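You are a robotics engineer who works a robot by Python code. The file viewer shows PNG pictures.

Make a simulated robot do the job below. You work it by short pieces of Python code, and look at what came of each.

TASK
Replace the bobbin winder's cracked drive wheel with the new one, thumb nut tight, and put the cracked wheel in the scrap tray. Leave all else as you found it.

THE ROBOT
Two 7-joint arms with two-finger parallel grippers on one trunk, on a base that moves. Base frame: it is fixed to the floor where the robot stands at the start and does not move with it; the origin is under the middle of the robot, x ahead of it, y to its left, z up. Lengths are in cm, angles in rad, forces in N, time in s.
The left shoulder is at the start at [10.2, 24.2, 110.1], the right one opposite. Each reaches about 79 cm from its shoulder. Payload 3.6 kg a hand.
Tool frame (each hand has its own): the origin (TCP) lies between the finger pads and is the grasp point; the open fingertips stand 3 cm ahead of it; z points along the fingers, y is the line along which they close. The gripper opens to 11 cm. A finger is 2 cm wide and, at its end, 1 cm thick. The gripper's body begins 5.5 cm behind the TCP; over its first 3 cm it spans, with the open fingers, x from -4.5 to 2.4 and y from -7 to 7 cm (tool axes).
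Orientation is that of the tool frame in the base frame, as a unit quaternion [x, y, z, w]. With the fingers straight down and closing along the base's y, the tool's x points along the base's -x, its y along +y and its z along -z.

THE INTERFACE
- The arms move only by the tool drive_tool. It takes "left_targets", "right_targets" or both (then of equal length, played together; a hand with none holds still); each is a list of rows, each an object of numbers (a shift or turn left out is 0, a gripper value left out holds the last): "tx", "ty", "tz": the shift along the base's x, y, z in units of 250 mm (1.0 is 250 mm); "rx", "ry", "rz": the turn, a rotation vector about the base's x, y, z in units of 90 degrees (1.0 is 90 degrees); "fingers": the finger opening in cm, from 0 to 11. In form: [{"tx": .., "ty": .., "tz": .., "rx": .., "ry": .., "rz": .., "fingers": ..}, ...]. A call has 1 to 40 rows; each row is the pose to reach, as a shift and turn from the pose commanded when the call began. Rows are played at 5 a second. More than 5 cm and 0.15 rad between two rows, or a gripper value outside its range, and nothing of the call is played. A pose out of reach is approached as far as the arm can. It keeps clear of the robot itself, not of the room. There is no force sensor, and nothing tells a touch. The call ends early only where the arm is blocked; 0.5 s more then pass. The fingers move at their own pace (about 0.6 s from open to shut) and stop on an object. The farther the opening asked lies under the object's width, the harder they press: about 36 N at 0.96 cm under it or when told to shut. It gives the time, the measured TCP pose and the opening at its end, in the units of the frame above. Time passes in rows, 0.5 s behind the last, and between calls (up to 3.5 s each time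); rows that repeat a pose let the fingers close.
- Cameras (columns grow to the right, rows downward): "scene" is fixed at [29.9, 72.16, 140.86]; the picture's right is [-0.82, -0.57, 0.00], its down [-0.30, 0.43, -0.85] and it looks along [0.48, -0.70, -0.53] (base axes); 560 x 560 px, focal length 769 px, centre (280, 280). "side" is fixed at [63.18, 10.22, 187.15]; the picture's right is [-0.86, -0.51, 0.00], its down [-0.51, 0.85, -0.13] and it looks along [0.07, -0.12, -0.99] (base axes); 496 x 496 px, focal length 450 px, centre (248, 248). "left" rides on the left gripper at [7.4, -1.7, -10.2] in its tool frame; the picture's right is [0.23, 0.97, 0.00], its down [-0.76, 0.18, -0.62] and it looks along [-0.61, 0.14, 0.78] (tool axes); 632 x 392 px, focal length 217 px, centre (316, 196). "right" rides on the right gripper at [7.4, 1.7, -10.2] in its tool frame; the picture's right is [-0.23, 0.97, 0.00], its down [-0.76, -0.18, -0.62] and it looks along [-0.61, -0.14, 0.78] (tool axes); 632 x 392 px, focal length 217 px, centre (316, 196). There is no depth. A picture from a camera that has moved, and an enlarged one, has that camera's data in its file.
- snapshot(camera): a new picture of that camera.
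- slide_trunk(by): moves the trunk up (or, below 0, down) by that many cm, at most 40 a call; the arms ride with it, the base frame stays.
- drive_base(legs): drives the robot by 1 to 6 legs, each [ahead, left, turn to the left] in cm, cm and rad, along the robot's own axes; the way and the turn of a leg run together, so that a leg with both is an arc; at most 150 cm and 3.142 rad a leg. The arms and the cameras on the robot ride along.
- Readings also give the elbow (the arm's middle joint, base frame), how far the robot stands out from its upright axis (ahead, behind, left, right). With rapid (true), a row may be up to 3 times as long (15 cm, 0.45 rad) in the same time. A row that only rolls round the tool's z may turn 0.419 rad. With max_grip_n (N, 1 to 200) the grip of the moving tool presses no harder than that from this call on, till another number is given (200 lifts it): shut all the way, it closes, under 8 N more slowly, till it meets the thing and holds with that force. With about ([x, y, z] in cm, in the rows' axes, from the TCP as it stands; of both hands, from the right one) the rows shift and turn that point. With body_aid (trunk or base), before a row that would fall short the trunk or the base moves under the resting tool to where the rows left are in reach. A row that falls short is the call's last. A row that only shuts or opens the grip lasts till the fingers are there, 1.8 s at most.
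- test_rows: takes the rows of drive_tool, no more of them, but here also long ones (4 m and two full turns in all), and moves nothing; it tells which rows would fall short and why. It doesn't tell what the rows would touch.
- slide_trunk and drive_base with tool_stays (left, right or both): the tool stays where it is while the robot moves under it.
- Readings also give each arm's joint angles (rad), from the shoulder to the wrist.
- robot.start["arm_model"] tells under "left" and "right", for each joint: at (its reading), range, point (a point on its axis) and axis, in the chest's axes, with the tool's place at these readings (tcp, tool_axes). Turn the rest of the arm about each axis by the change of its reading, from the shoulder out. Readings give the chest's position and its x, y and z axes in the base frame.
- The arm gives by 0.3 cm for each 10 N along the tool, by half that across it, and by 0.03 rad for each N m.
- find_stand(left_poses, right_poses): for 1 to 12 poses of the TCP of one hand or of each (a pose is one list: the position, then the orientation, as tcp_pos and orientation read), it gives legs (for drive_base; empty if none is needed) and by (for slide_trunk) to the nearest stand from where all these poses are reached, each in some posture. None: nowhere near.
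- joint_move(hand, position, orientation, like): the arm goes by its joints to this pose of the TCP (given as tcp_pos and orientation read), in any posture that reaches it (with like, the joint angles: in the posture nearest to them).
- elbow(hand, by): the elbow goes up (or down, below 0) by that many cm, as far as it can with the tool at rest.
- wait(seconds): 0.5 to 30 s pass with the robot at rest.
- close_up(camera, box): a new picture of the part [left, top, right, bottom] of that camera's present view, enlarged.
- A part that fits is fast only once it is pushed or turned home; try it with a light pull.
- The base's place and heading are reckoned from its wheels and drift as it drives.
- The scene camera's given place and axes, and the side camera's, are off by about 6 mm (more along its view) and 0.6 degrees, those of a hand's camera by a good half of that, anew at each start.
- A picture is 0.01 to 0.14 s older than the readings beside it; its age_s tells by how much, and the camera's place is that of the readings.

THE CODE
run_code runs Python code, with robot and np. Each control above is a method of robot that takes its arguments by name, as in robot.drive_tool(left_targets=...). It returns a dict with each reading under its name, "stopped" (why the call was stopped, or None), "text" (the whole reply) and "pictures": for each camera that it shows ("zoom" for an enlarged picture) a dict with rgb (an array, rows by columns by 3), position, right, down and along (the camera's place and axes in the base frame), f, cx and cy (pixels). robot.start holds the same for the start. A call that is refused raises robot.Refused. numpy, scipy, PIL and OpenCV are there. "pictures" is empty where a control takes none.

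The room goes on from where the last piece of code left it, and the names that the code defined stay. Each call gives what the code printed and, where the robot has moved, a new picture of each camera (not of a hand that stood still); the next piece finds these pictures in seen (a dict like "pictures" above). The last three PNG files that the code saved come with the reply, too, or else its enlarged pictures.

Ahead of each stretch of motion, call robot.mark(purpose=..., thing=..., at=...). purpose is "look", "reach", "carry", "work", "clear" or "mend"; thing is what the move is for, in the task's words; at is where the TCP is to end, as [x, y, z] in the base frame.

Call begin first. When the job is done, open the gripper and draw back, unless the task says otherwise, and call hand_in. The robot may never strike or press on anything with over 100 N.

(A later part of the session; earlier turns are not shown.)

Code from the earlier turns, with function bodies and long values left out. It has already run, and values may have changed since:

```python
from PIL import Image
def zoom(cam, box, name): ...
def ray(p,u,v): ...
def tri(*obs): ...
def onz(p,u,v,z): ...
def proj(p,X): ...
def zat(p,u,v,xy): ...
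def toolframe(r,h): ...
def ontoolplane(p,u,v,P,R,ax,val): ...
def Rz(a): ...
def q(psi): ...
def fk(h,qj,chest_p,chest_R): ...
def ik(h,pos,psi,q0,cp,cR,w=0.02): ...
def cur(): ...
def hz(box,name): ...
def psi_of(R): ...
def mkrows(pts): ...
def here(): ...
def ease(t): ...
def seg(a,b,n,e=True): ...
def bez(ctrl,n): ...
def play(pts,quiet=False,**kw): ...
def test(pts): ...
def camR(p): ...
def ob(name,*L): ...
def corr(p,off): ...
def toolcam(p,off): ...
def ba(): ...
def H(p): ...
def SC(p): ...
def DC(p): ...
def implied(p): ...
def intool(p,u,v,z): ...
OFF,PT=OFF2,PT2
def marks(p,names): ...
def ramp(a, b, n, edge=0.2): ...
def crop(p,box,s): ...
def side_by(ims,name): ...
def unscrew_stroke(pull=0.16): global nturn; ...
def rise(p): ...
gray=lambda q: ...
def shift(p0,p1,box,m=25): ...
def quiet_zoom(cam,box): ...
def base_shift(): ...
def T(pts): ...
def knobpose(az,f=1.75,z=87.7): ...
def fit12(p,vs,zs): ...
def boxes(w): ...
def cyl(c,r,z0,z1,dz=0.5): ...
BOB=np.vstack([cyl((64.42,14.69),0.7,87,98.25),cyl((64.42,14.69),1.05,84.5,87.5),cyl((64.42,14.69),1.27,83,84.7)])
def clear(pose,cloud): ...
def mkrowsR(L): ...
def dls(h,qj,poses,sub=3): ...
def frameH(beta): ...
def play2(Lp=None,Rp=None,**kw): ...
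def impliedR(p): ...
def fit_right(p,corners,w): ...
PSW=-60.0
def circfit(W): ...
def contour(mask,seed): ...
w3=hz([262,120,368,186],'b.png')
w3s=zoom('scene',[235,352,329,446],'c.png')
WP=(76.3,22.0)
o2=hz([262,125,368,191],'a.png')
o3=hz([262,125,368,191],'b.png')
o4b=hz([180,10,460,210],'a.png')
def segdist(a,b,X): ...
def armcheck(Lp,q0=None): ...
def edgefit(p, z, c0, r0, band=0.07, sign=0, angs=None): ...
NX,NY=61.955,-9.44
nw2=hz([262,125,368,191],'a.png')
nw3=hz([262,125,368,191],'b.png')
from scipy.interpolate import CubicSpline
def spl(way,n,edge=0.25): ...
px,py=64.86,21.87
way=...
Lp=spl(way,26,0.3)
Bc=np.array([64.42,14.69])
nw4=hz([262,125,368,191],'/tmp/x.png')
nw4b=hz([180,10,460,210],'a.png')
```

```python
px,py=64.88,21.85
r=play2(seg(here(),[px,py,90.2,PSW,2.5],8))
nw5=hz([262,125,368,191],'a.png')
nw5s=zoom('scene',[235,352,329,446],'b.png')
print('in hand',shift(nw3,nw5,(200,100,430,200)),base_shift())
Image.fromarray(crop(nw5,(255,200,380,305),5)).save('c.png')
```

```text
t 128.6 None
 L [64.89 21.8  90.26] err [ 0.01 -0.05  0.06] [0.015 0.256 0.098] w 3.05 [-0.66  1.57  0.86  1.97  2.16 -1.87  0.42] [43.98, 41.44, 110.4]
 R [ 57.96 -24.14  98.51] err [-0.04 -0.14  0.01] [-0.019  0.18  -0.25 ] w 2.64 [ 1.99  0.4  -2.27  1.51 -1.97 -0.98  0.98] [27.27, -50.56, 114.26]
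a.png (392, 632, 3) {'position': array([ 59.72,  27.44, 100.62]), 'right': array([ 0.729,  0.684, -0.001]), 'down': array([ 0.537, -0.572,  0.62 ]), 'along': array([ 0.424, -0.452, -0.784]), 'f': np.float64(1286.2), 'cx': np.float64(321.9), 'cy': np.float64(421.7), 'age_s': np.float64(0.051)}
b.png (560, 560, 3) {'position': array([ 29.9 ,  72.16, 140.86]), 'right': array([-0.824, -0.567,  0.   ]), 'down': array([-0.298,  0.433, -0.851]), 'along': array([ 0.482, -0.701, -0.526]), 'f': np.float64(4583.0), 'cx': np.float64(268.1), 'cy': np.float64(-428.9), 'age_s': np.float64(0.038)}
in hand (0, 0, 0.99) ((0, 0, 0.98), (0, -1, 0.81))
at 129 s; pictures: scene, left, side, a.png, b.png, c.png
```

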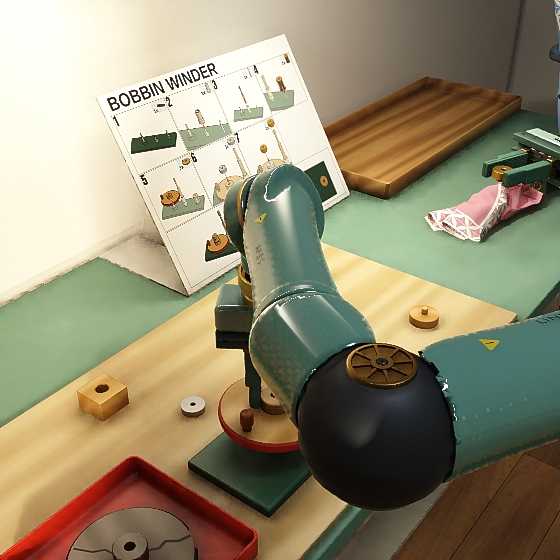

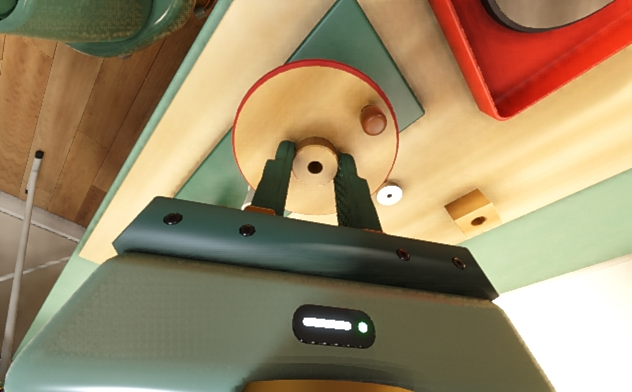

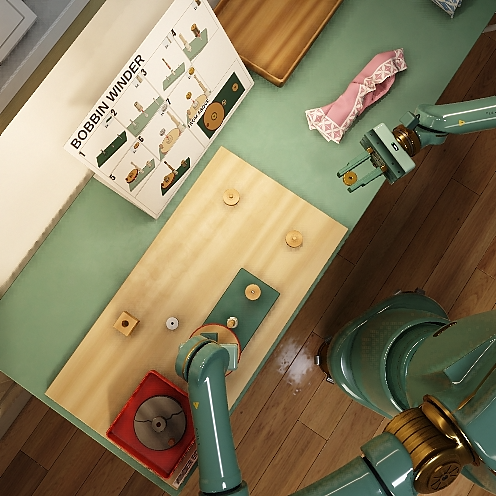

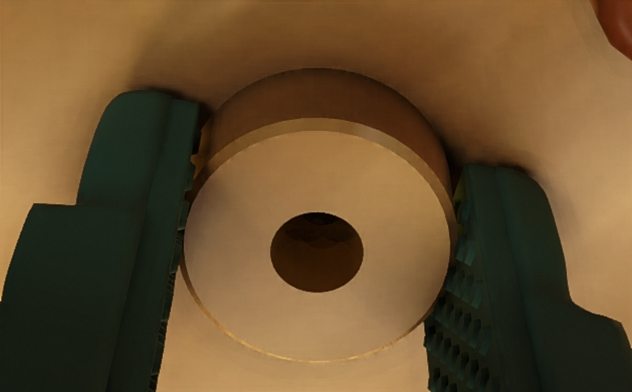

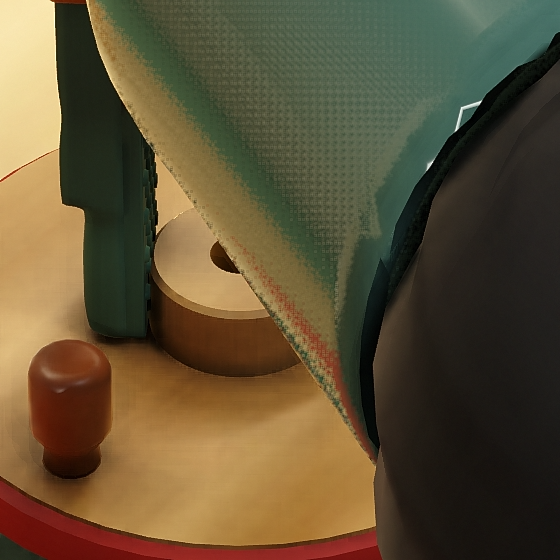

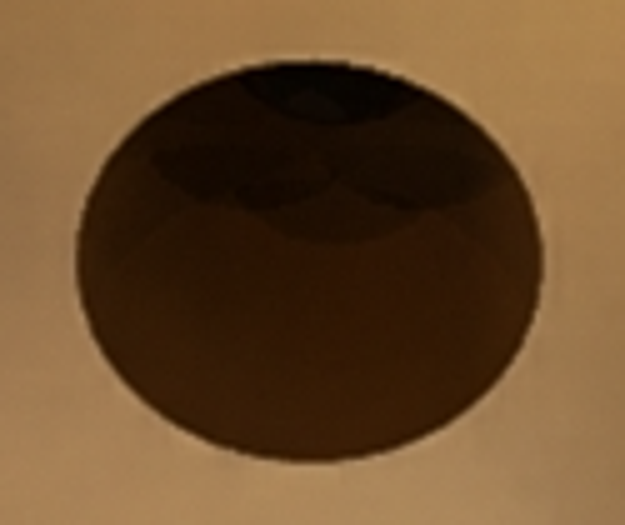

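```python
print('old seated tip',[intool(o2,311,355,z) for z in (-0.1,0,0.1)], 'lifted', intool(o3,312,288,1.2))
for z in (2.75,2.85,2.95):
    print(z,intool(nw5,321.4,225,z), 'chamfer edge',intool(nw5,321.4,225,z+0.12))
tc=toolcam(nw5,OFF['H'])
for rr_,dz in [(0.19,0),(0.3,0.12)]:
    U=np.array([proj(tc,[0.05+rr_*np.cos(a),rr_*np.sin(a),2.85+dz]) for a in np.linspace(0,2*np.pi,60)]);print(U[np.argmax(U[:,1])])
```

```text
old seated tip [array([ 0.02 , -0.029, -0.1  ]), array([-0.048, -0.014,  0.   ]), array([-0.117, -0.   ,  0.1  ])] lifted [-0.006 -0.03   1.2  ]
2.75 [-0.08   0.081  2.75 ] chamfer edge [-0.146  0.095  2.87 ]
2.85 [-0.135  0.093  2.85 ] chamfer edge [-0.201  0.107  2.97 ]
2.95 [-0.19   0.105  2.95 ] chamfer edge [-0.256  0.12   3.07 ]
[317.926 224.177]
[318.366 227.279]
at 129 s; pictures: none, as the robot has not moved
```

```python
px,py=64.895,21.885
r=play2(seg(here(),[px,py,89.3,PSW,2.5],4))
nw6=hz([262,125,368,191],'a.png')
print('in hand',shift(nw3,nw6,(200,100,430,200)),base_shift(),implied(nw6)[0])
```

```text
t 129.8 None
 L [64.83 21.95 89.33] err [-0.065  0.065  0.03 ] [0.015 0.256 0.098] w 3.05 [-0.68  1.57  0.84  1.96  2.13 -1.83  0.39] [44.05, 41.46, 110.21]
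 R [ 57.97 -24.15  98.51] err [-0.03 -0.15  0.01] [-0.044  0.068 -0.002] w 2.64 [ 1.99  0.4  -2.27  1.51 -1.97 -0.98  0.98] [27.27, -50.56, 114.26]
a.png (392, 632, 3) {'position': array([59.95, 27.41, 99.63]), 'right': array([ 0.729,  0.684, -0.002]), 'down': array([ 0.538, -0.572,  0.619]), 'along': array([ 0.422, -0.452, -0.786]), 'f': np.float64(1286.2), 'cx': np.float64(321.9), 'cy': np.float64(421.7), 'age_s': np.float64(0.036)}
in hand (0, -1, 0.99) ((0, 0, 0.98), (0, -1, 0.78)) [65.078 21.882 89.391]
at 130 s; pictures: scene, left, side, a.png
```

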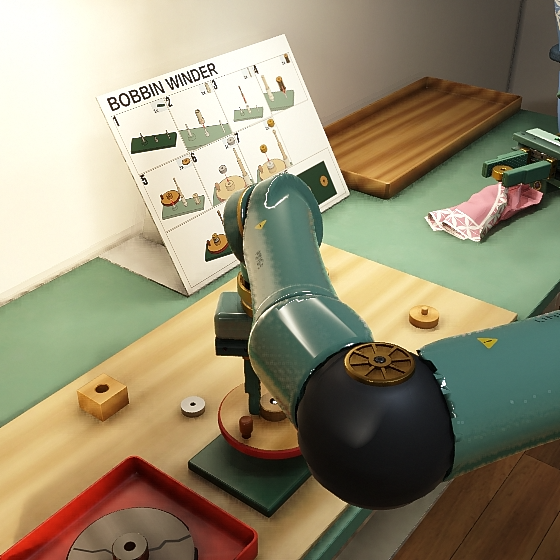

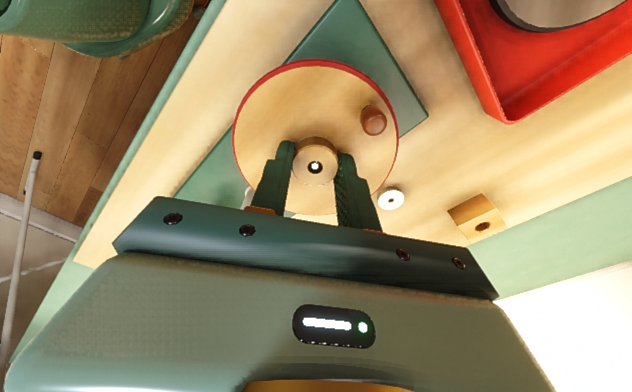

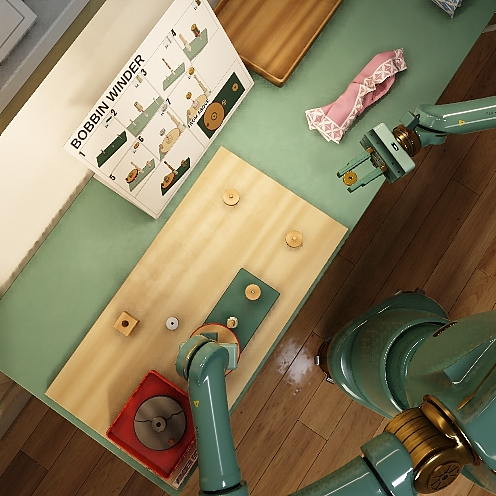

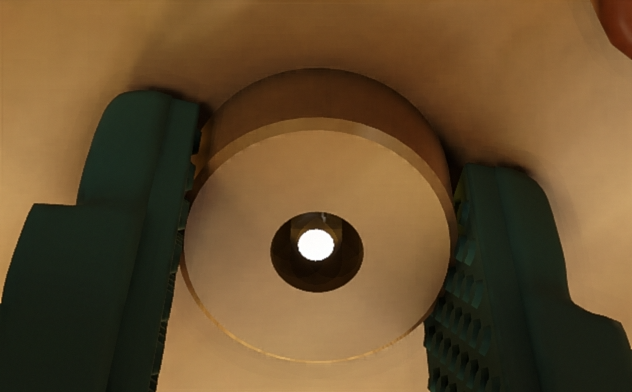

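```python
r=play2(seg(here(),[px,py,88.3,PSW,2.5],4))
if cur()[0][2]-88.3<0.25:
    robot.mark(purpose='work',thing='new drive wheel',at=[px,py,87.45])
    r=play2(seg(here(),[px,py,87.15,PSW,2.5],5))
nw7=hz([262,125,368,191],'a.png')
nw7s=zoom('scene',[235,362,329,456],'b.png')
nw7r=zoom('right',[250,120,320,173],'c.png')
print('in hand',shift(nw3,nw7,(200,100,430,200)),base_shift(),implied(nw7)[0])
```

```text
t 130.9 None
 L [64.95 21.83 88.31] err [ 0.055 -0.055  0.01 ] [0.015 0.256 0.098] w 3.04 [-0.69  1.58  0.82  1.96  2.1  -1.79  0.37] [44.08, 41.58, 110.06]
 R [ 57.95 -24.15  98.52] err [-0.05 -0.15  0.02] [ 0.025  0.112 -0.07 ] w 2.64 [ 1.99  0.4  -2.27  1.51 -1.97 -0.98  0.98] [27.27, -50.56, 114.26]
t 132.1 None
 L [64.88 21.93 87.42] err [-0.015  0.045  0.27 ] [0.057 0.099 0.098] w 3.04 [-0.7   1.58  0.8   1.96  2.06 -1.74  0.35] [44.27, 41.64, 109.9]
 R [ 57.93 -24.17  98.54] err [-0.07 -0.17  0.04] [ 0.025  0.112 -0.07 ] w 2.64 [ 1.99  0.4  -2.27  1.51 -1.97 -0.98  0.98] [27.27, -50.56, 114.26]
a.png (392, 632, 3) {'position': array([59.7 , 27.45, 97.58]), 'right': array([ 0.729,  0.685, -0.001]), 'down': array([ 0.537, -0.57 ,  0.622]), 'along': array([ 0.425, -0.454, -0.784]), 'f': np.float64(1286.2), 'cx': np.float64(321.9), 'cy': np.float64(421.7), 'age_s': np.float64(0.039)}
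b.png (560, 560, 3) {'position': array([ 29.9 ,  72.16, 140.86]), 'right': array([-0.824, -0.567,  0.   ]), 'down': array([-0.298,  0.433, -0.851]), 'along': array([ 0.482, -0.701, -0.526]), 'f': np.float64(4583.0), 'cx': np.float64(268.1), 'cy': np.float64(-488.5), 'age_s': np.float64(0.026)}
c.png (392, 632, 3) {'position': array([ 55.19, -33.97, 106.09]), 'right': array([ 0.882, -0.413, -0.228]), 'down': array([-0.426, -0.489, -0.761]), 'along': array([ 0.202,  0.768, -0.607]), 'f': np.float64(1601.7), 'cx': np.float64(545.3), 'cy': np.float64(562.1), 'age_s': np.float64(0.032)}
in hand (-1, -1, 0.94) ((0, 0, 0.98), (0, -1, 0.78)) [64.867 21.909 87.368]
at 132 s; pictures: scene, right, left, side, a.png, b.png, c.png
```

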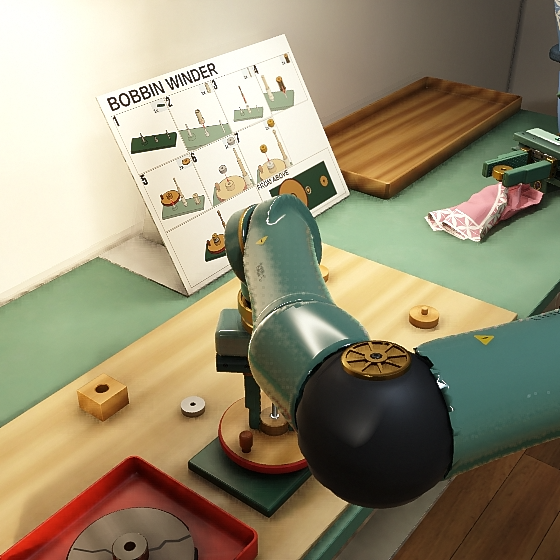

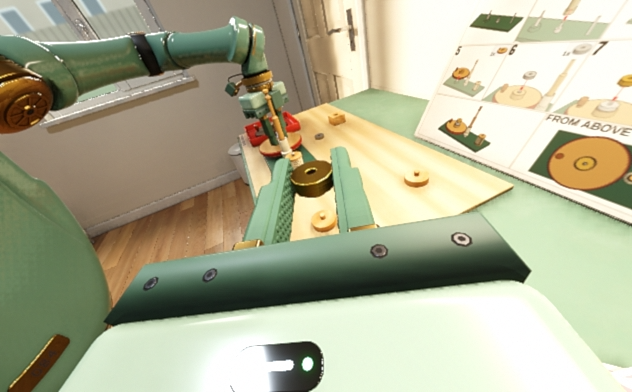

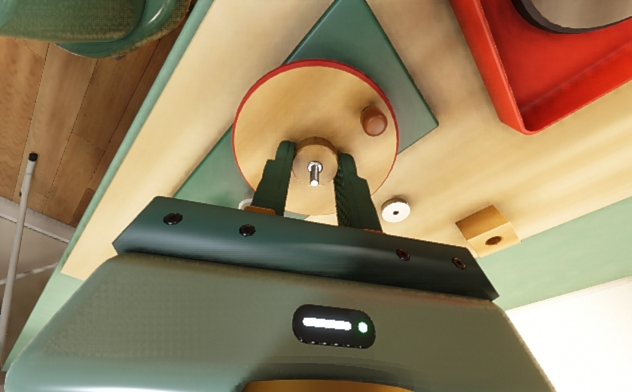

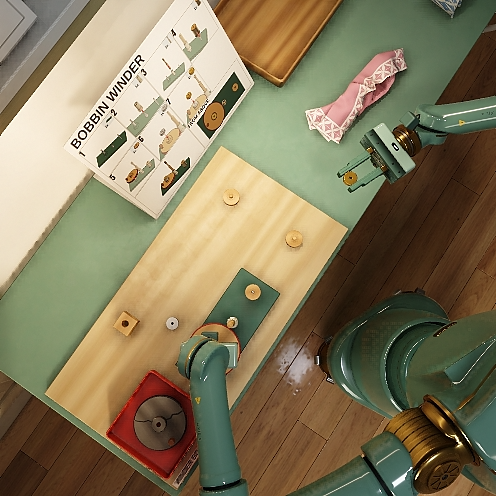

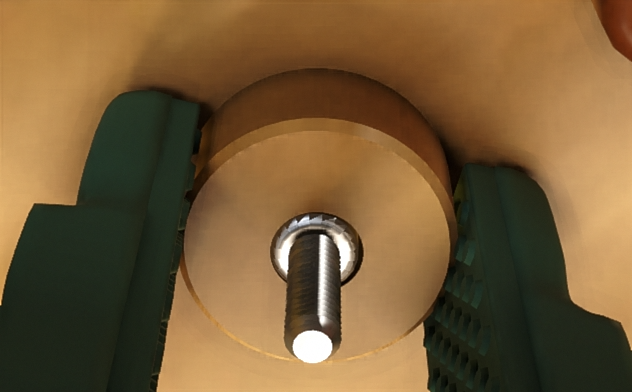

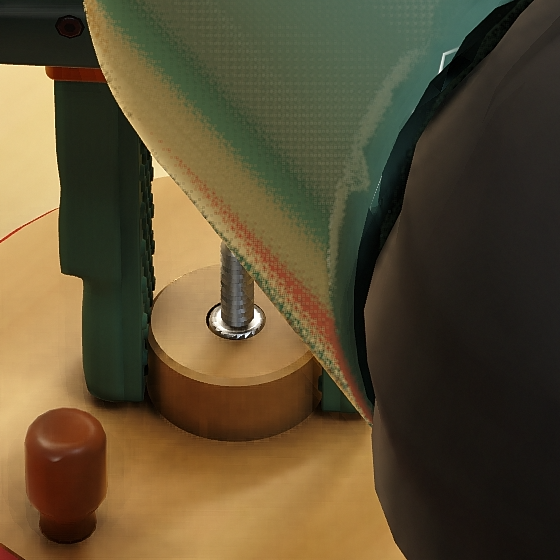

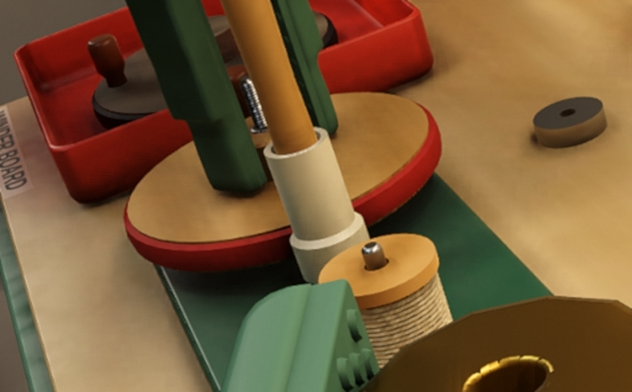

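```python
robot.mark(purpose='clear',thing='new drive wheel',at=[px,py,90.5])
r=play2([[px,py,87.35,PSW,4.2],[px,py,88.0,PSW,4.4],[px,py,89.2,PSW,4.4],[px,py,90.5,PSW,4.4]])
rel1=hz([262,100,368,166],'a.png')
rel1b=hz([180,10,460,210],'/tmp/x.png')
robot.mark(purpose='reach',thing='spacer washer',at=[WP[0],WP[1],83.75])
Lp=bez([here(),[px+0.5,py,94,PSW,4.4],[WP[0],WP[1],94,PSW,4.4],[WP[0],WP[1],88,PSW,4.4],[WP[0],WP[1],84.3,PSW,4.4]],14)
print(np.array(Lp)[:,[0,2]].T,[round(float(clear(p,BOB)),1) for p in Lp])
r=play2(Lp)
w6=hz([262,120,368,186],'b.png')
w6s=zoom('scene',[170,250,460,540],'c.png')
for z in (2.7,2.85,3.0):
    c0=intool(w6,313,243,z)[:2];e=edgefit(w6,z,c0,1.38,0.2,sign=-1);print(z,e)
for z in (2.2,2.3,2.4):
    c0=intool(w3,316,266,z)[:2];e=edgefit(w3,z,c0,1.38,0.1,sign=-1);print('ref',z,e,edgefit(w3,z,c0,0.32,0.1,sign=1))
```

```text
t 133.3 None
 L [64.89 21.85 90.41] err [-0.005 -0.035 -0.09 ] [0.    0.    0.098] w 4.41 [-0.64  1.57  0.84  1.97  2.16 -1.88  0.42] [43.75, 41.62, 110.22]
 R [ 57.96 -24.16  98.51] err [-0.04 -0.16  0.01] [-0.087  0.137 -0.182] w 2.64 [ 1.99  0.4  -2.27  1.51 -1.97 -0.98  0.98] [27.27, -50.56, 114.26]
a.png (392, 632, 3) {'position': array([ 59.84,  27.48, 100.69]), 'right': array([ 0.73 ,  0.683, -0.002]), 'down': array([ 0.536, -0.571,  0.622]), 'along': array([ 0.424, -0.455, -0.783]), 'f': np.float64(1286.2), 'cx': np.float64(321.9), 'cy': np.float64(570.2), 'age_s': np.float64(0.041)}
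/tmp/x.png (392, 632, 3) {'position': array([ 59.84,  27.48, 100.69]), 'right': array([ 0.73 ,  0.683, -0.002]), 'down': array([ 0.536, -0.571,  0.622]), 'along': array([ 0.424, -0.455, -0.783]), 'f': np.float64(424.4), 'cx': np.float64(308.2), 'cy': np.float64(364.6), 'age_s': np.float64(0.041)}
[[65.09  65.627 66.585 67.937 69.559 71.266 72.861 74.19  75.168 75.792
  76.124 76.261 76.297 76.3  ]
 [91.062 91.673 92.209 92.553 92.61  92.32  91.675 90.718 89.539 88.256
  86.996 85.871 84.959 84.3  ]] [1.7, 2.0, 2.0, 1.6, 2.1, 3.3, 4.7, 5.8, 6.7, 7.2, 7.5, 7.2, 7.0, 6.8]
t 136.5 None
 L [76.32 21.95 84.19] err [ 0.02 -0.05 -0.11] [0.057 0.099 0.098] w 4.41 [-0.93  1.97  0.74  1.39  2.22 -1.38 -0.09] [52.35, 33.87, 114.35]
 R [ 57.98 -24.16  98.51] err [-0.02 -0.16  0.01] [-0.044  0.068 -0.002] w 2.64 [ 2.    0.4  -2.27  1.51 -1.97 -0.98  0.98] [27.27, -50.56, 114.26]
b.png (392, 632, 3) {'position': array([71.2 , 27.44, 94.45]), 'right': array([ 0.729,  0.684, -0.001]), 'down': array([ 0.537, -0.571,  0.621]), 'along': array([ 0.424, -0.454, -0.784]), 'f': np.float64(1286.2), 'cx': np.float64(321.9), 'cy': np.float64(451.4), 'age_s': np.float64(0.028)}
c.png (560, 560, 3) {'position': array([ 29.9 ,  72.16, 140.86]), 'right': array([-0.824, -0.567,  0.   ]), 'down': array([-0.298,  0.433, -0.851]), 'along': array([ 0.482, -0.701, -0.526]), 'f': np.float64(1485.5), 'cx': np.float64(212.4), 'cy': np.float64(57.9), 'age_s': np.float64(0.048)}
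2.7 (array([ 0.002, -0.031]), np.float64(1.389), np.float64(0.0041))
2.85 (array([-0.079, -0.015]), np.float64(1.4046), np.float64(0.0039))
3.0 (array([-0.162,  0.003]), np.float64(1.4199), np.float64(0.0041))
ref 2.2 (array([ 0.054, -0.001]), np.float64(1.3764), np.float64(0.0144)) (array([ 0.055, -0.003]), np.float64(0.3181), np.float64(0.0028))
ref 2.3 (array([-0.002,  0.012]), np.float64(1.3874), np.float64(0.0144)) (array([-0.002,  0.009]), np.float64(0.3205), np.float64(0.0029))
ref 2.4 (array([-0.059,  0.024]), np.float64(1.3979), np.float64(0.0147)) (array([-0.058,  0.02 ]), np.float64(0.3232), np.float64(0.0029))
at 136 s; pictures: scene, left, side, x.png, b.png, c.png
```

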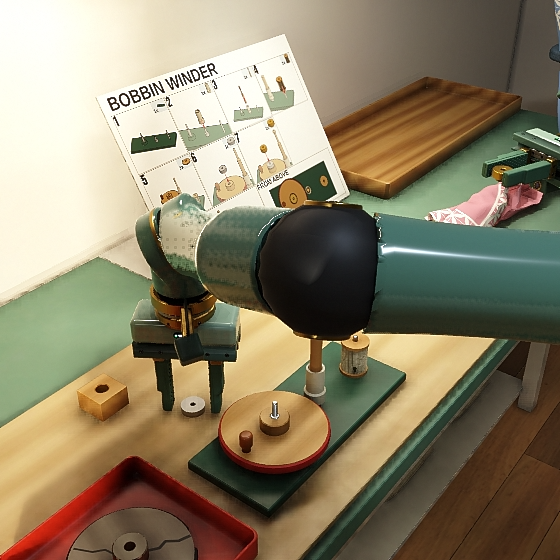

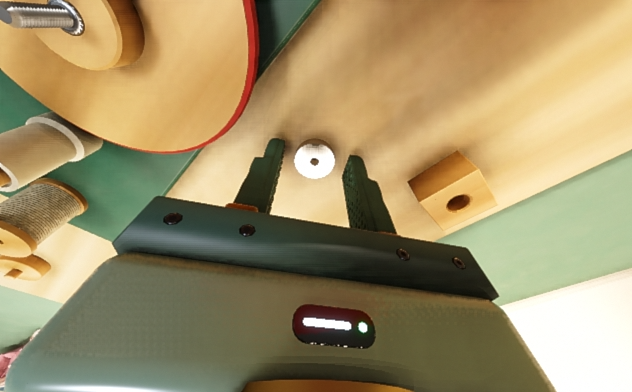

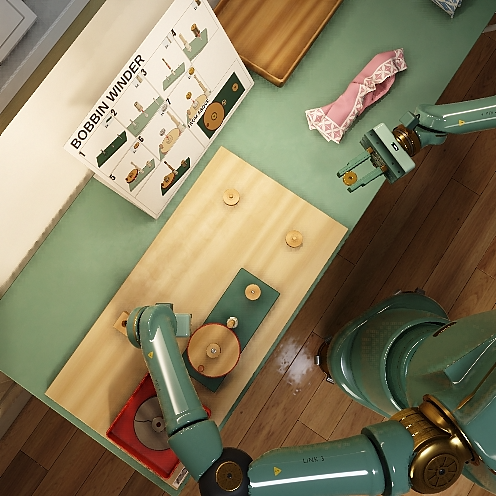

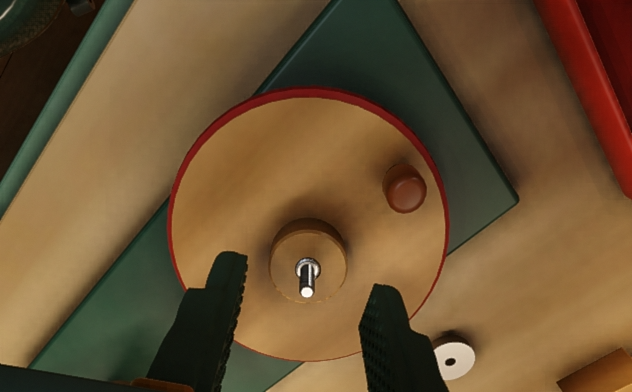

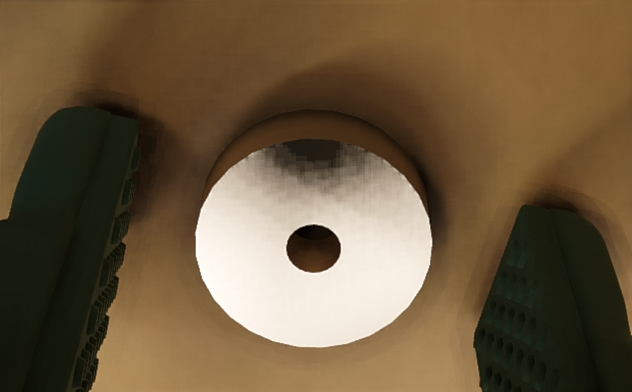

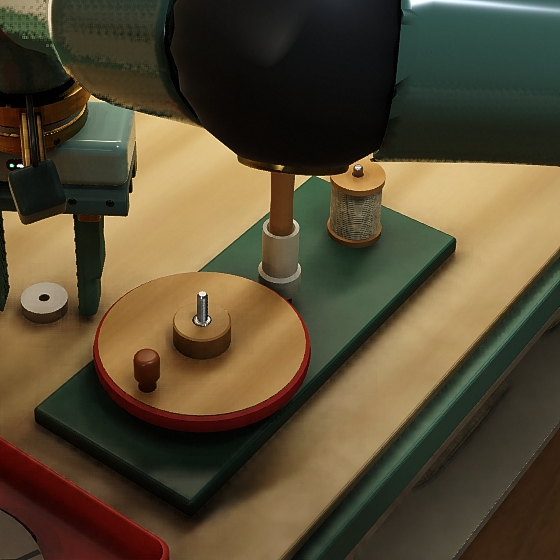

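```python
gx,gy=WP[0]-0.02,WP[1]-0.01
r=play2([[gx,gy,83.82,PSW,3.8],[gx,gy,83.82,PSW,3.8],[gx,gy,83.82,PSW,2.3],[gx,gy,83.82,PSW,2.3]])
w7=hz([262,120,368,186],'/tmp/x.png')
robot.mark(purpose='carry',thing='spacer washer',at=[64.85,21.95,88.65])
wx,wy=64.85,21.95
Lp=[[gx,gy,84.3,PSW,2.3]]+bez([[gx,gy,84.3,PSW,2.3],[gx,gy,92,PSW,2.3],[71,22.3,94.5,PSW,2.3],[wx,wy,94,PSW,2.3],[wx,wy,90.95,PSW,2.3]],16)
print(np.array(Lp)[:,[0,2]].T,min(clear(p,BOB) for p in Lp))
r=play2(Lp)
w8=hz([262,120,368,186],'a.png')
w8b=hz([262,100,368,166],'b.png')
w8s=zoom('scene',[235,352,329,446],'c.png')
for z in (2.2,2.3,2.4):
    c0=intool(w8,316,266,z)[:2];e=edgefit(w8,z,c0,1.38,0.15,sign=-1);print(z,e,edgefit(w8,z,e[0],0.32,0.1,sign=1))
```

```text
t 137.4 None
 L [76.38 21.93 83.78] err [ 0.1  -0.06 -0.04] [0.157 0.042 0.098] w 2.59 [-0.94  1.99  0.72  1.37  2.22 -1.35 -0.11] [52.26, 33.4, 114.4]
 R [ 57.95 -24.14  98.51] err [-0.05 -0.14  0.01] [-0.019  0.18  -0.114] w 2.64 [ 1.98  0.4  -2.27  1.5  -1.97 -0.99  0.98] [26.99, -50.24, 114.05]
/tmp/x.png (392, 632, 3) {'position': array([71.22, 27.59, 94.11]), 'right': array([ 0.731,  0.682, -0.   ]), 'down': array([ 0.535, -0.573,  0.621]), 'along': array([ 0.424, -0.454, -0.784]), 'f': np.float64(1286.2), 'cx': np.float64(321.9), 'cy': np.float64(451.4), 'age_s': np.float64(0.046)}
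[[76.28  76.238 76.067 75.709 75.125 74.303 73.26  72.045 70.728 69.396
  68.137 67.032 66.142 65.496 65.094 64.899 64.85 ]
 [84.3   85.393 86.672 88.022 89.34  90.54  91.558 92.348 92.891 93.183
  93.24  93.091 92.779 92.352 91.866 91.379 90.95 ]] 1.6277825600043339
t 141.1 None
 L [64.78 21.93 91.09] err [-0.07 -0.02  0.14] [0.057 0.099 0.098] w 2.63 [-0.38  1.56  0.59  1.97  2.17 -1.9   0.42] [43.81, 42.0, 110.59]
 R [ 57.96 -24.14  98.51] err [-0.04 -0.14  0.01] [-0.044  0.068 -0.138] w 2.64 [ 1.98  0.4  -2.27  1.5  -1.97 -0.99  0.98] [26.99, -50.24, 114.05]
a.png (392, 632, 3) {'position': array([ 59.63,  27.5 , 101.33]), 'right': array([ 0.729,  0.685, -0.001]), 'down': array([ 0.537, -0.57 ,  0.622]), 'along': array([ 0.426, -0.454, -0.783]), 'f': np.float64(1286.2), 'cx': np.float64(321.9), 'cy': np.float64(451.4), 'age_s': np.float64(0.051)}
b.png (392, 632, 3) {'position': array([ 59.63,  27.5 , 101.33]), 'right': array([ 0.729,  0.685, -0.001]), 'down': array([ 0.537, -0.57 ,  0.622]), 'along': array([ 0.426, -0.454, -0.783]), 'f': np.float64(1286.2), 'cx': np.float64(321.9), 'cy': np.float64(570.2), 'age_s': np.float64(0.051)}
c.png (560, 560, 3) {'position': array([ 29.9 ,  72.16, 140.86]), 'right': array([-0.824, -0.567,  0.   ]), 'down': array([-0.298,  0.433, -0.851]), 'along': array([ 0.482, -0.701, -0.526]), 'f': np.float64(4583.0), 'cx': np.float64(268.1), 'cy': np.float64(-428.9), 'age_s': np.float64(0.038)}
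2.2 (array([ 0.032, -0.006]), np.float64(1.372), np.float64(0.011)) (array([ 0.035, -0.014]), np.float64(0.3159), np.float64(0.0026))
2.3 (array([-0.025,  0.006]), np.float64(1.3826), np.float64(0.0108)) (array([-0.022, -0.002]), np.float64(0.3184), np.float64(0.0025))
2.4 (array([-0.081,  0.018]), np.float64(1.3932), np.float64(0.0107)) (array([-0.078,  0.01 ]), np.float64(0.3208), np.float64(0.0026))
at 141 s; pictures: scene, right, left, side, a.png, b.png, c.png
```

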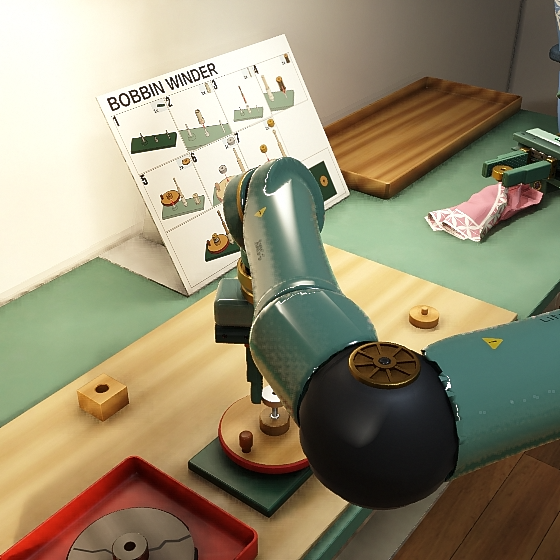

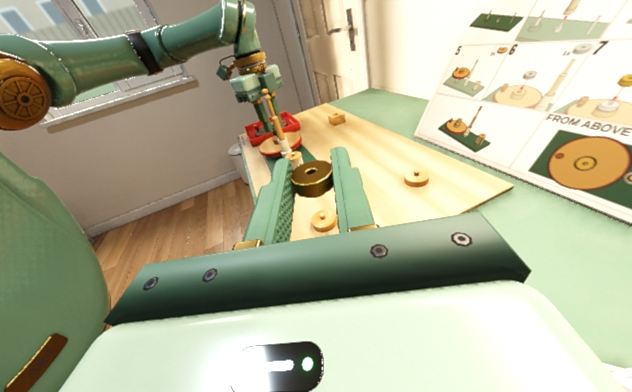

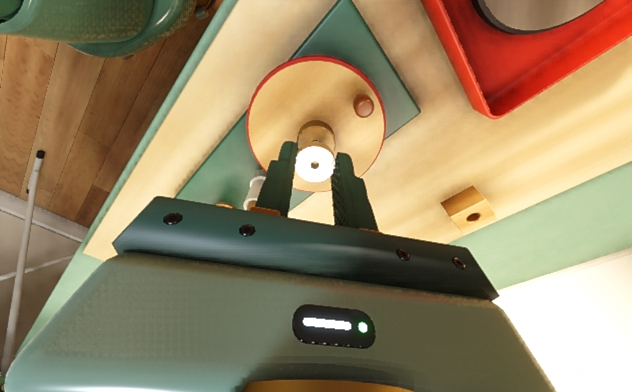

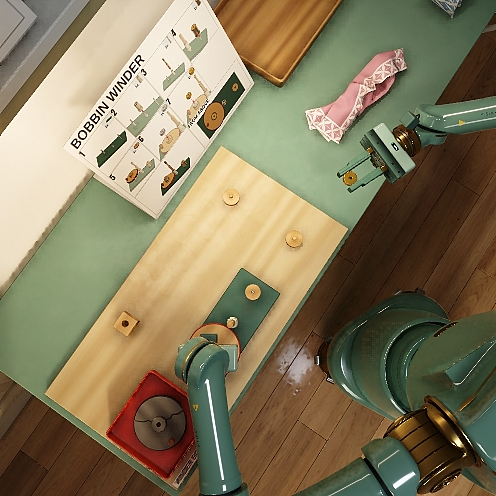

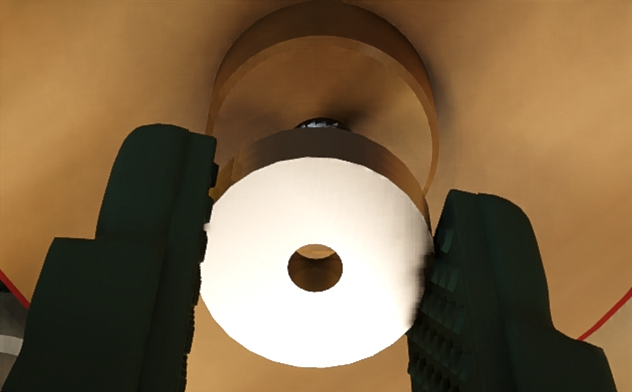

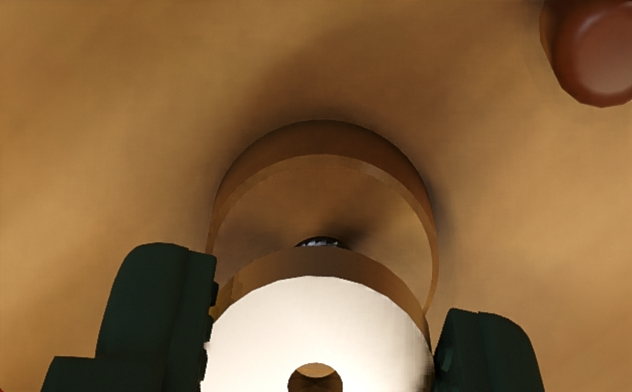

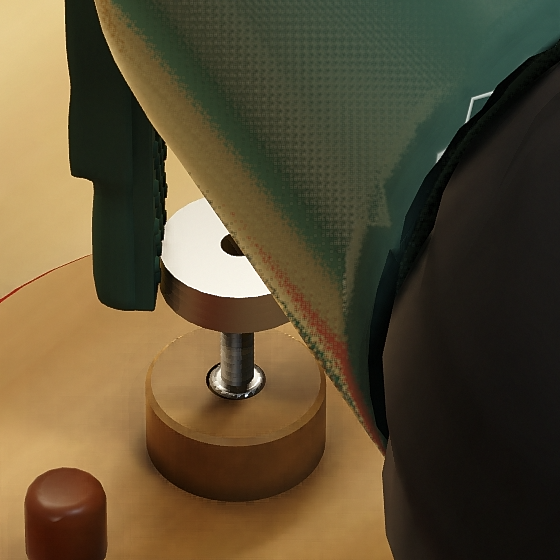

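```python
def hubfit(p,zs,c0=(0,0.05)):
    for z in zs:
        a=edgefit(p,z+0.12,c0,1.6,0.09,angs=np.radians(np.arange(-75,76,4)))
        b=edgefit(p,z+1.36,a[0],1.6,0.07,angs=np.radians(np.arange(-55,56,3)))
        print(z,a,b)
print('now');hubfit(w8b,(5.35,5.5,5.65))
zr=rel1['P'][2]-87.44+1.84
print('rel1',zr);hubfit(rel1,(zr-0.15,zr,zr+0.15))
c=contour(gray(rel1)>225,tuple(int(x) for x in proj(toolcam(rel1,OFF['H']),[0,0,zr-1.83])));print(c.mean(0),[intool(rel1,*c.mean(0),z-1.83) for z in (zr-0.15,zr,zr+0.15)])
print(shift(rel1,w8b,(230,130,400,190),40))
side_by([rel1['rgb'],w8b['rgb']],'a.png')
side_by([crop(p,(130,180,340,420),3) for p in (w3s,w8s)],'b.png')
```

```text
now
5.35 (array([-0.056,  0.054]), np.float64(1.6047), np.float64(0.0095)) (array([-0.01 ,  0.048]), np.float64(1.5797), np.float64(0.0025))
5.5 (array([-0.12 ,  0.065]), np.float64(1.6161), np.float64(0.0093)) (array([-0.076,  0.063]), np.float64(1.5953), np.float64(0.0025))
5.65 (array([ 0.312, -0.107]), np.float64(1.4512), np.float64(0.0213)) (array([ 0.356, -0.253]), np.float64(1.5144), np.float64(0.0169))
rel1 4.809999999999999
4.659999999999998 (array([0.1  , 0.026]), np.float64(1.4809), np.float64(0.0025)) (array([0.164, 0.009]), np.float64(1.5697), np.float64(0.0023))
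4.809999999999999 (array([0.347, 0.033]), np.float64(1.3294), np.float64(0.0183)) (array([ 0.176, -0.042]), np.float64(1.7139), np.float64(0.0173))
4.959999999999999 (array([ 0.123, -0.005]), np.float64(1.4839), np.float64(0.0151)) (array([0.04 , 0.037]), np.float64(1.5937), np.float64(0.002))
[318.293 351.741] [array([ 0.151, -0.011,  2.83 ]), array([0.072, 0.006, 2.98 ]), array([-0.008,  0.023,  3.13 ])]
(0, -6, 0.91)
at 141 s; pictures: a.png, b.png
```

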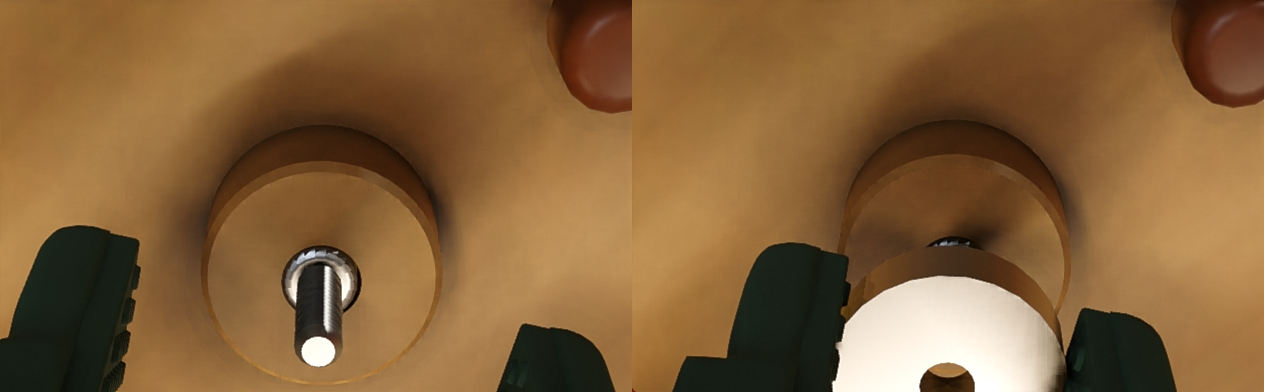

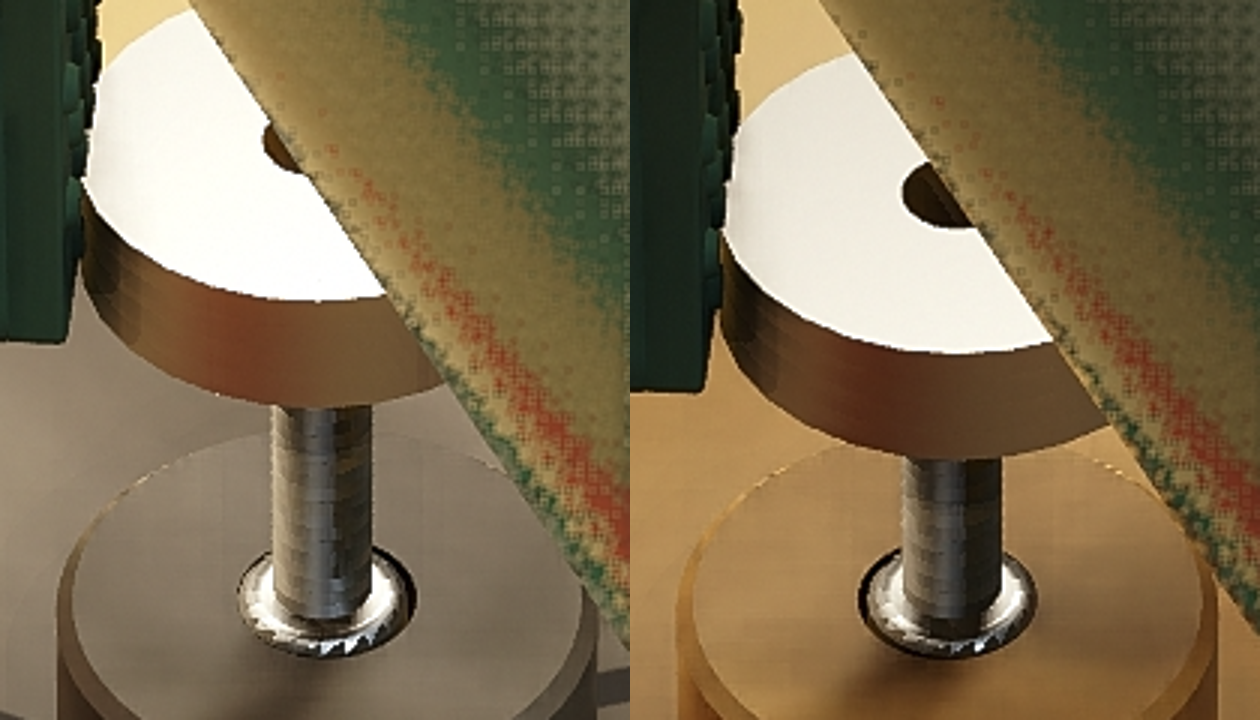

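```python
wx,wy=64.91,21.92
r=play2([[wx,wy,90.8,PSW,2.3]]+seg([wx,wy,90.8,PSW,2.3],[wx,wy,89.95,PSW,2.3],5,e=False))
w9=hz([262,120,368,186],'a.png')
w9s=zoom('scene',[235,352,329,446],'b.png')
print(implied(w9)[0],edgefit(w9,2.3,(0,0),1.38,0.15,sign=-1),base_shift())
```

```text
t 142.7 None
 L [64.96 21.93 90.05] err [0.05 0.01 0.1 ] [0.057 0.099 0.098] w 2.63 [-0.4   1.57  0.57  1.96  2.14 -1.85  0.4 ] [44.04, 41.72, 110.66]
 R [ 57.94 -24.15  98.52] err [-0.06 -0.15  0.02] [ 0.025  0.112 -0.07 ] w 2.64 [ 1.98  0.4  -2.27  1.5  -1.97 -0.99  0.98] [26.99, -50.24, 114.05]
a.png (392, 632, 3) {'position': array([ 59.83,  27.53, 100.42]), 'right': array([ 0.73 ,  0.683, -0.002]), 'down': array([ 0.537, -0.572,  0.619]), 'along': array([ 0.422, -0.453, -0.785]), 'f': np.float64(1286.2), 'cx': np.float64(321.9), 'cy': np.float64(451.4), 'age_s': np.float64(0.036)}
b.png (560, 560, 3) {'position': array([ 29.9 ,  72.16, 140.86]), 'right': array([-0.824, -0.567,  0.   ]), 'down': array([-0.298,  0.433, -0.851]), 'along': array([ 0.482, -0.701, -0.526]), 'f': np.float64(4583.0), 'cx': np.float64(268.1), 'cy': np.float64(-428.9), 'age_s': np.float64(0.023)}
[64.962 21.994 90.187] (array([-0.024,  0.   ]), np.float64(1.3779), np.float64(0.0193)) ((0, 0, 0.98), (0, -1, 0.9))
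at 143 s; pictures: scene, left, side, a.png, b.png
```

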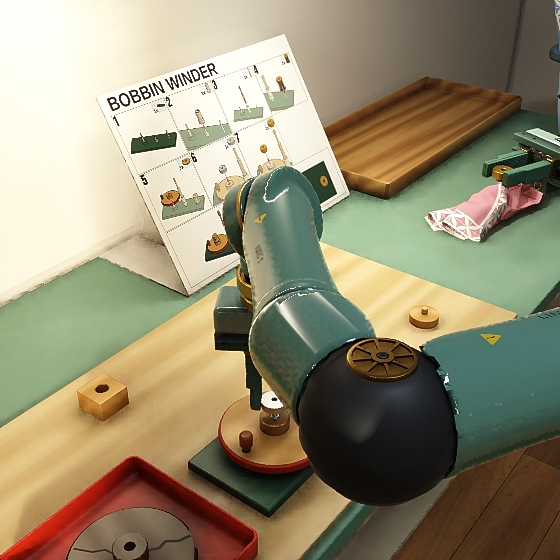

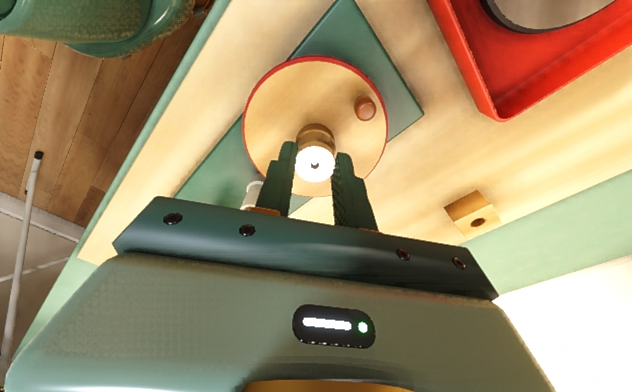

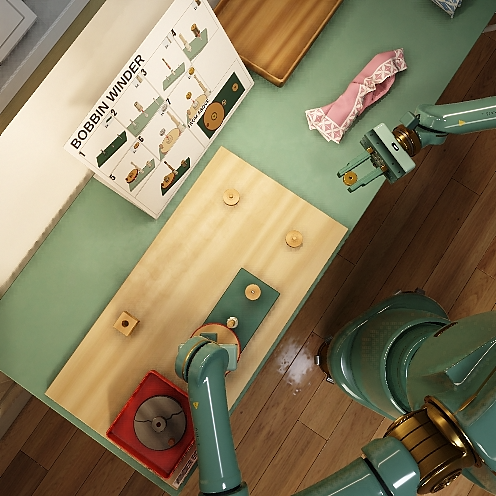

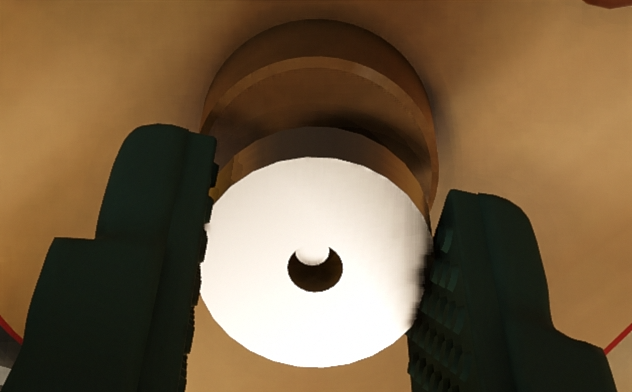

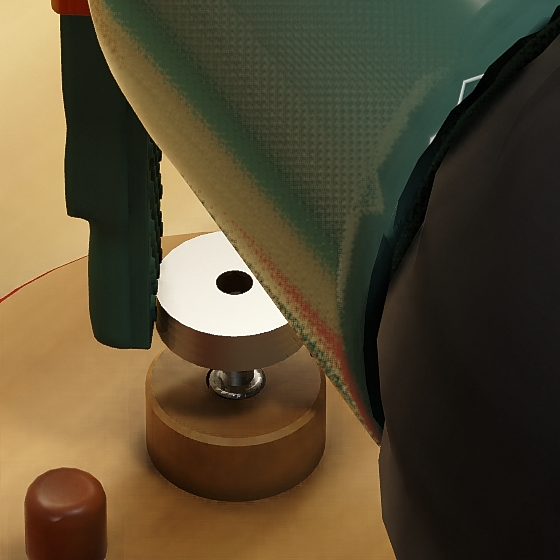

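```python
wx,wy=64.88,21.92
r=play2(seg(here(),[wx,wy,88.5,PSW,2.3],6))
w10=hz([262,120,368,186],'a.png')
w10s=zoom('scene',[235,362,329,456],'b.png')
ok=abs(cur()[0][2]-88.67)<0.2
print(ok,implied(w10)[0],base_shift())
if ok:
    robot.mark(purpose='clear',thing='spacer washer',at=[wx,wy,91.2])
    r=play2([[wx,wy,88.6,PSW,4.0],[wx,wy,89.4,PSW,4.4],[wx,wy,91.0,PSW,4.4]])
    rel2=hz([262,100,368,166],'c.png')
    rel2b=hz([180,10,460,210],'/tmp/y.png')
    rel2s=quiet_zoom('scene',[235,352,329,446])
```

```text
t 144.3 None
 L [65.03 21.88 88.74] err [ 0.15 -0.04  0.24] [0.    0.    0.098] w 2.63 [-0.42  1.58  0.55  1.96  2.09 -1.79  0.37] [44.06, 41.87, 110.57]
 R [ 57.95 -24.17  98.51] err [-0.05 -0.17  0.01] [-0.087  0.137 -0.182] w 2.64 [ 1.98  0.4  -2.27  1.5  -1.97 -0.99  0.98] [26.99, -50.24, 114.05]
a.png (392, 632, 3) {'position': array([59.78, 27.38, 99.05]), 'right': array([0.729, 0.684, 0.001]), 'down': array([ 0.535, -0.572,  0.622]), 'along': array([ 0.426, -0.453, -0.783]), 'f': np.float64(1286.2), 'cx': np.float64(321.9), 'cy': np.float64(451.4), 'age_s': np.float64(0.038)}
b.png (560, 560, 3) {'position': array([ 29.9 ,  72.16, 140.86]), 'right': array([-0.824, -0.567,  0.   ]), 'down': array([-0.298,  0.433, -0.851]), 'along': array([ 0.482, -0.701, -0.526]), 'f': np.float64(4583.0), 'cx': np.float64(268.1), 'cy': np.float64(-488.5), 'age_s': np.float64(0.025)}
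True [64.963 21.85  88.84 ] ((0, 0, 0.98), (0, -1, 0.81))
t 145.2 None
 L [65.03 21.89 90.92] err [ 0.15 -0.03 -0.08] [ 0.198 -0.115 -0.001] w 4.43 [-0.37  1.57  0.57  1.96  2.16 -1.88  0.41] [43.71, 41.48, 110.54]
 R [ 57.96 -24.15  98.52] err [-0.04 -0.15  0.02] [-0.044  0.068 -0.002] w 2.64 [ 1.98  0.4  -2.27  1.5  -1.97 -0.99  0.98] [26.99, -50.24, 114.05]
c.png (392, 632, 3) {'position': array([ 60.01,  27.42, 101.18]), 'right': array([0.73 , 0.684, 0.001]), 'down': array([ 0.535, -0.572,  0.621]), 'along': array([ 0.426, -0.453, -0.784]), 'f': np.float64(1286.2), 'cx': np.float64(321.9), 'cy': np.float64(570.2), 'age_s': np.float64(0.023)}
/tmp/y.png (392, 632, 3) {'position': array([ 60.01,  27.42, 101.18]), 'right': array([0.73 , 0.684, 0.001]), 'down': array([ 0.535, -0.572,  0.621]), 'along': array([ 0.426, -0.453, -0.784]), 'f': np.float64(424.4), 'cx': np.float64(308.2), 'cy': np.float64(364.6), 'age_s': np.float64(0.023)}
at 145 s; pictures: scene, left, side, b.png, c.png, y.png
```

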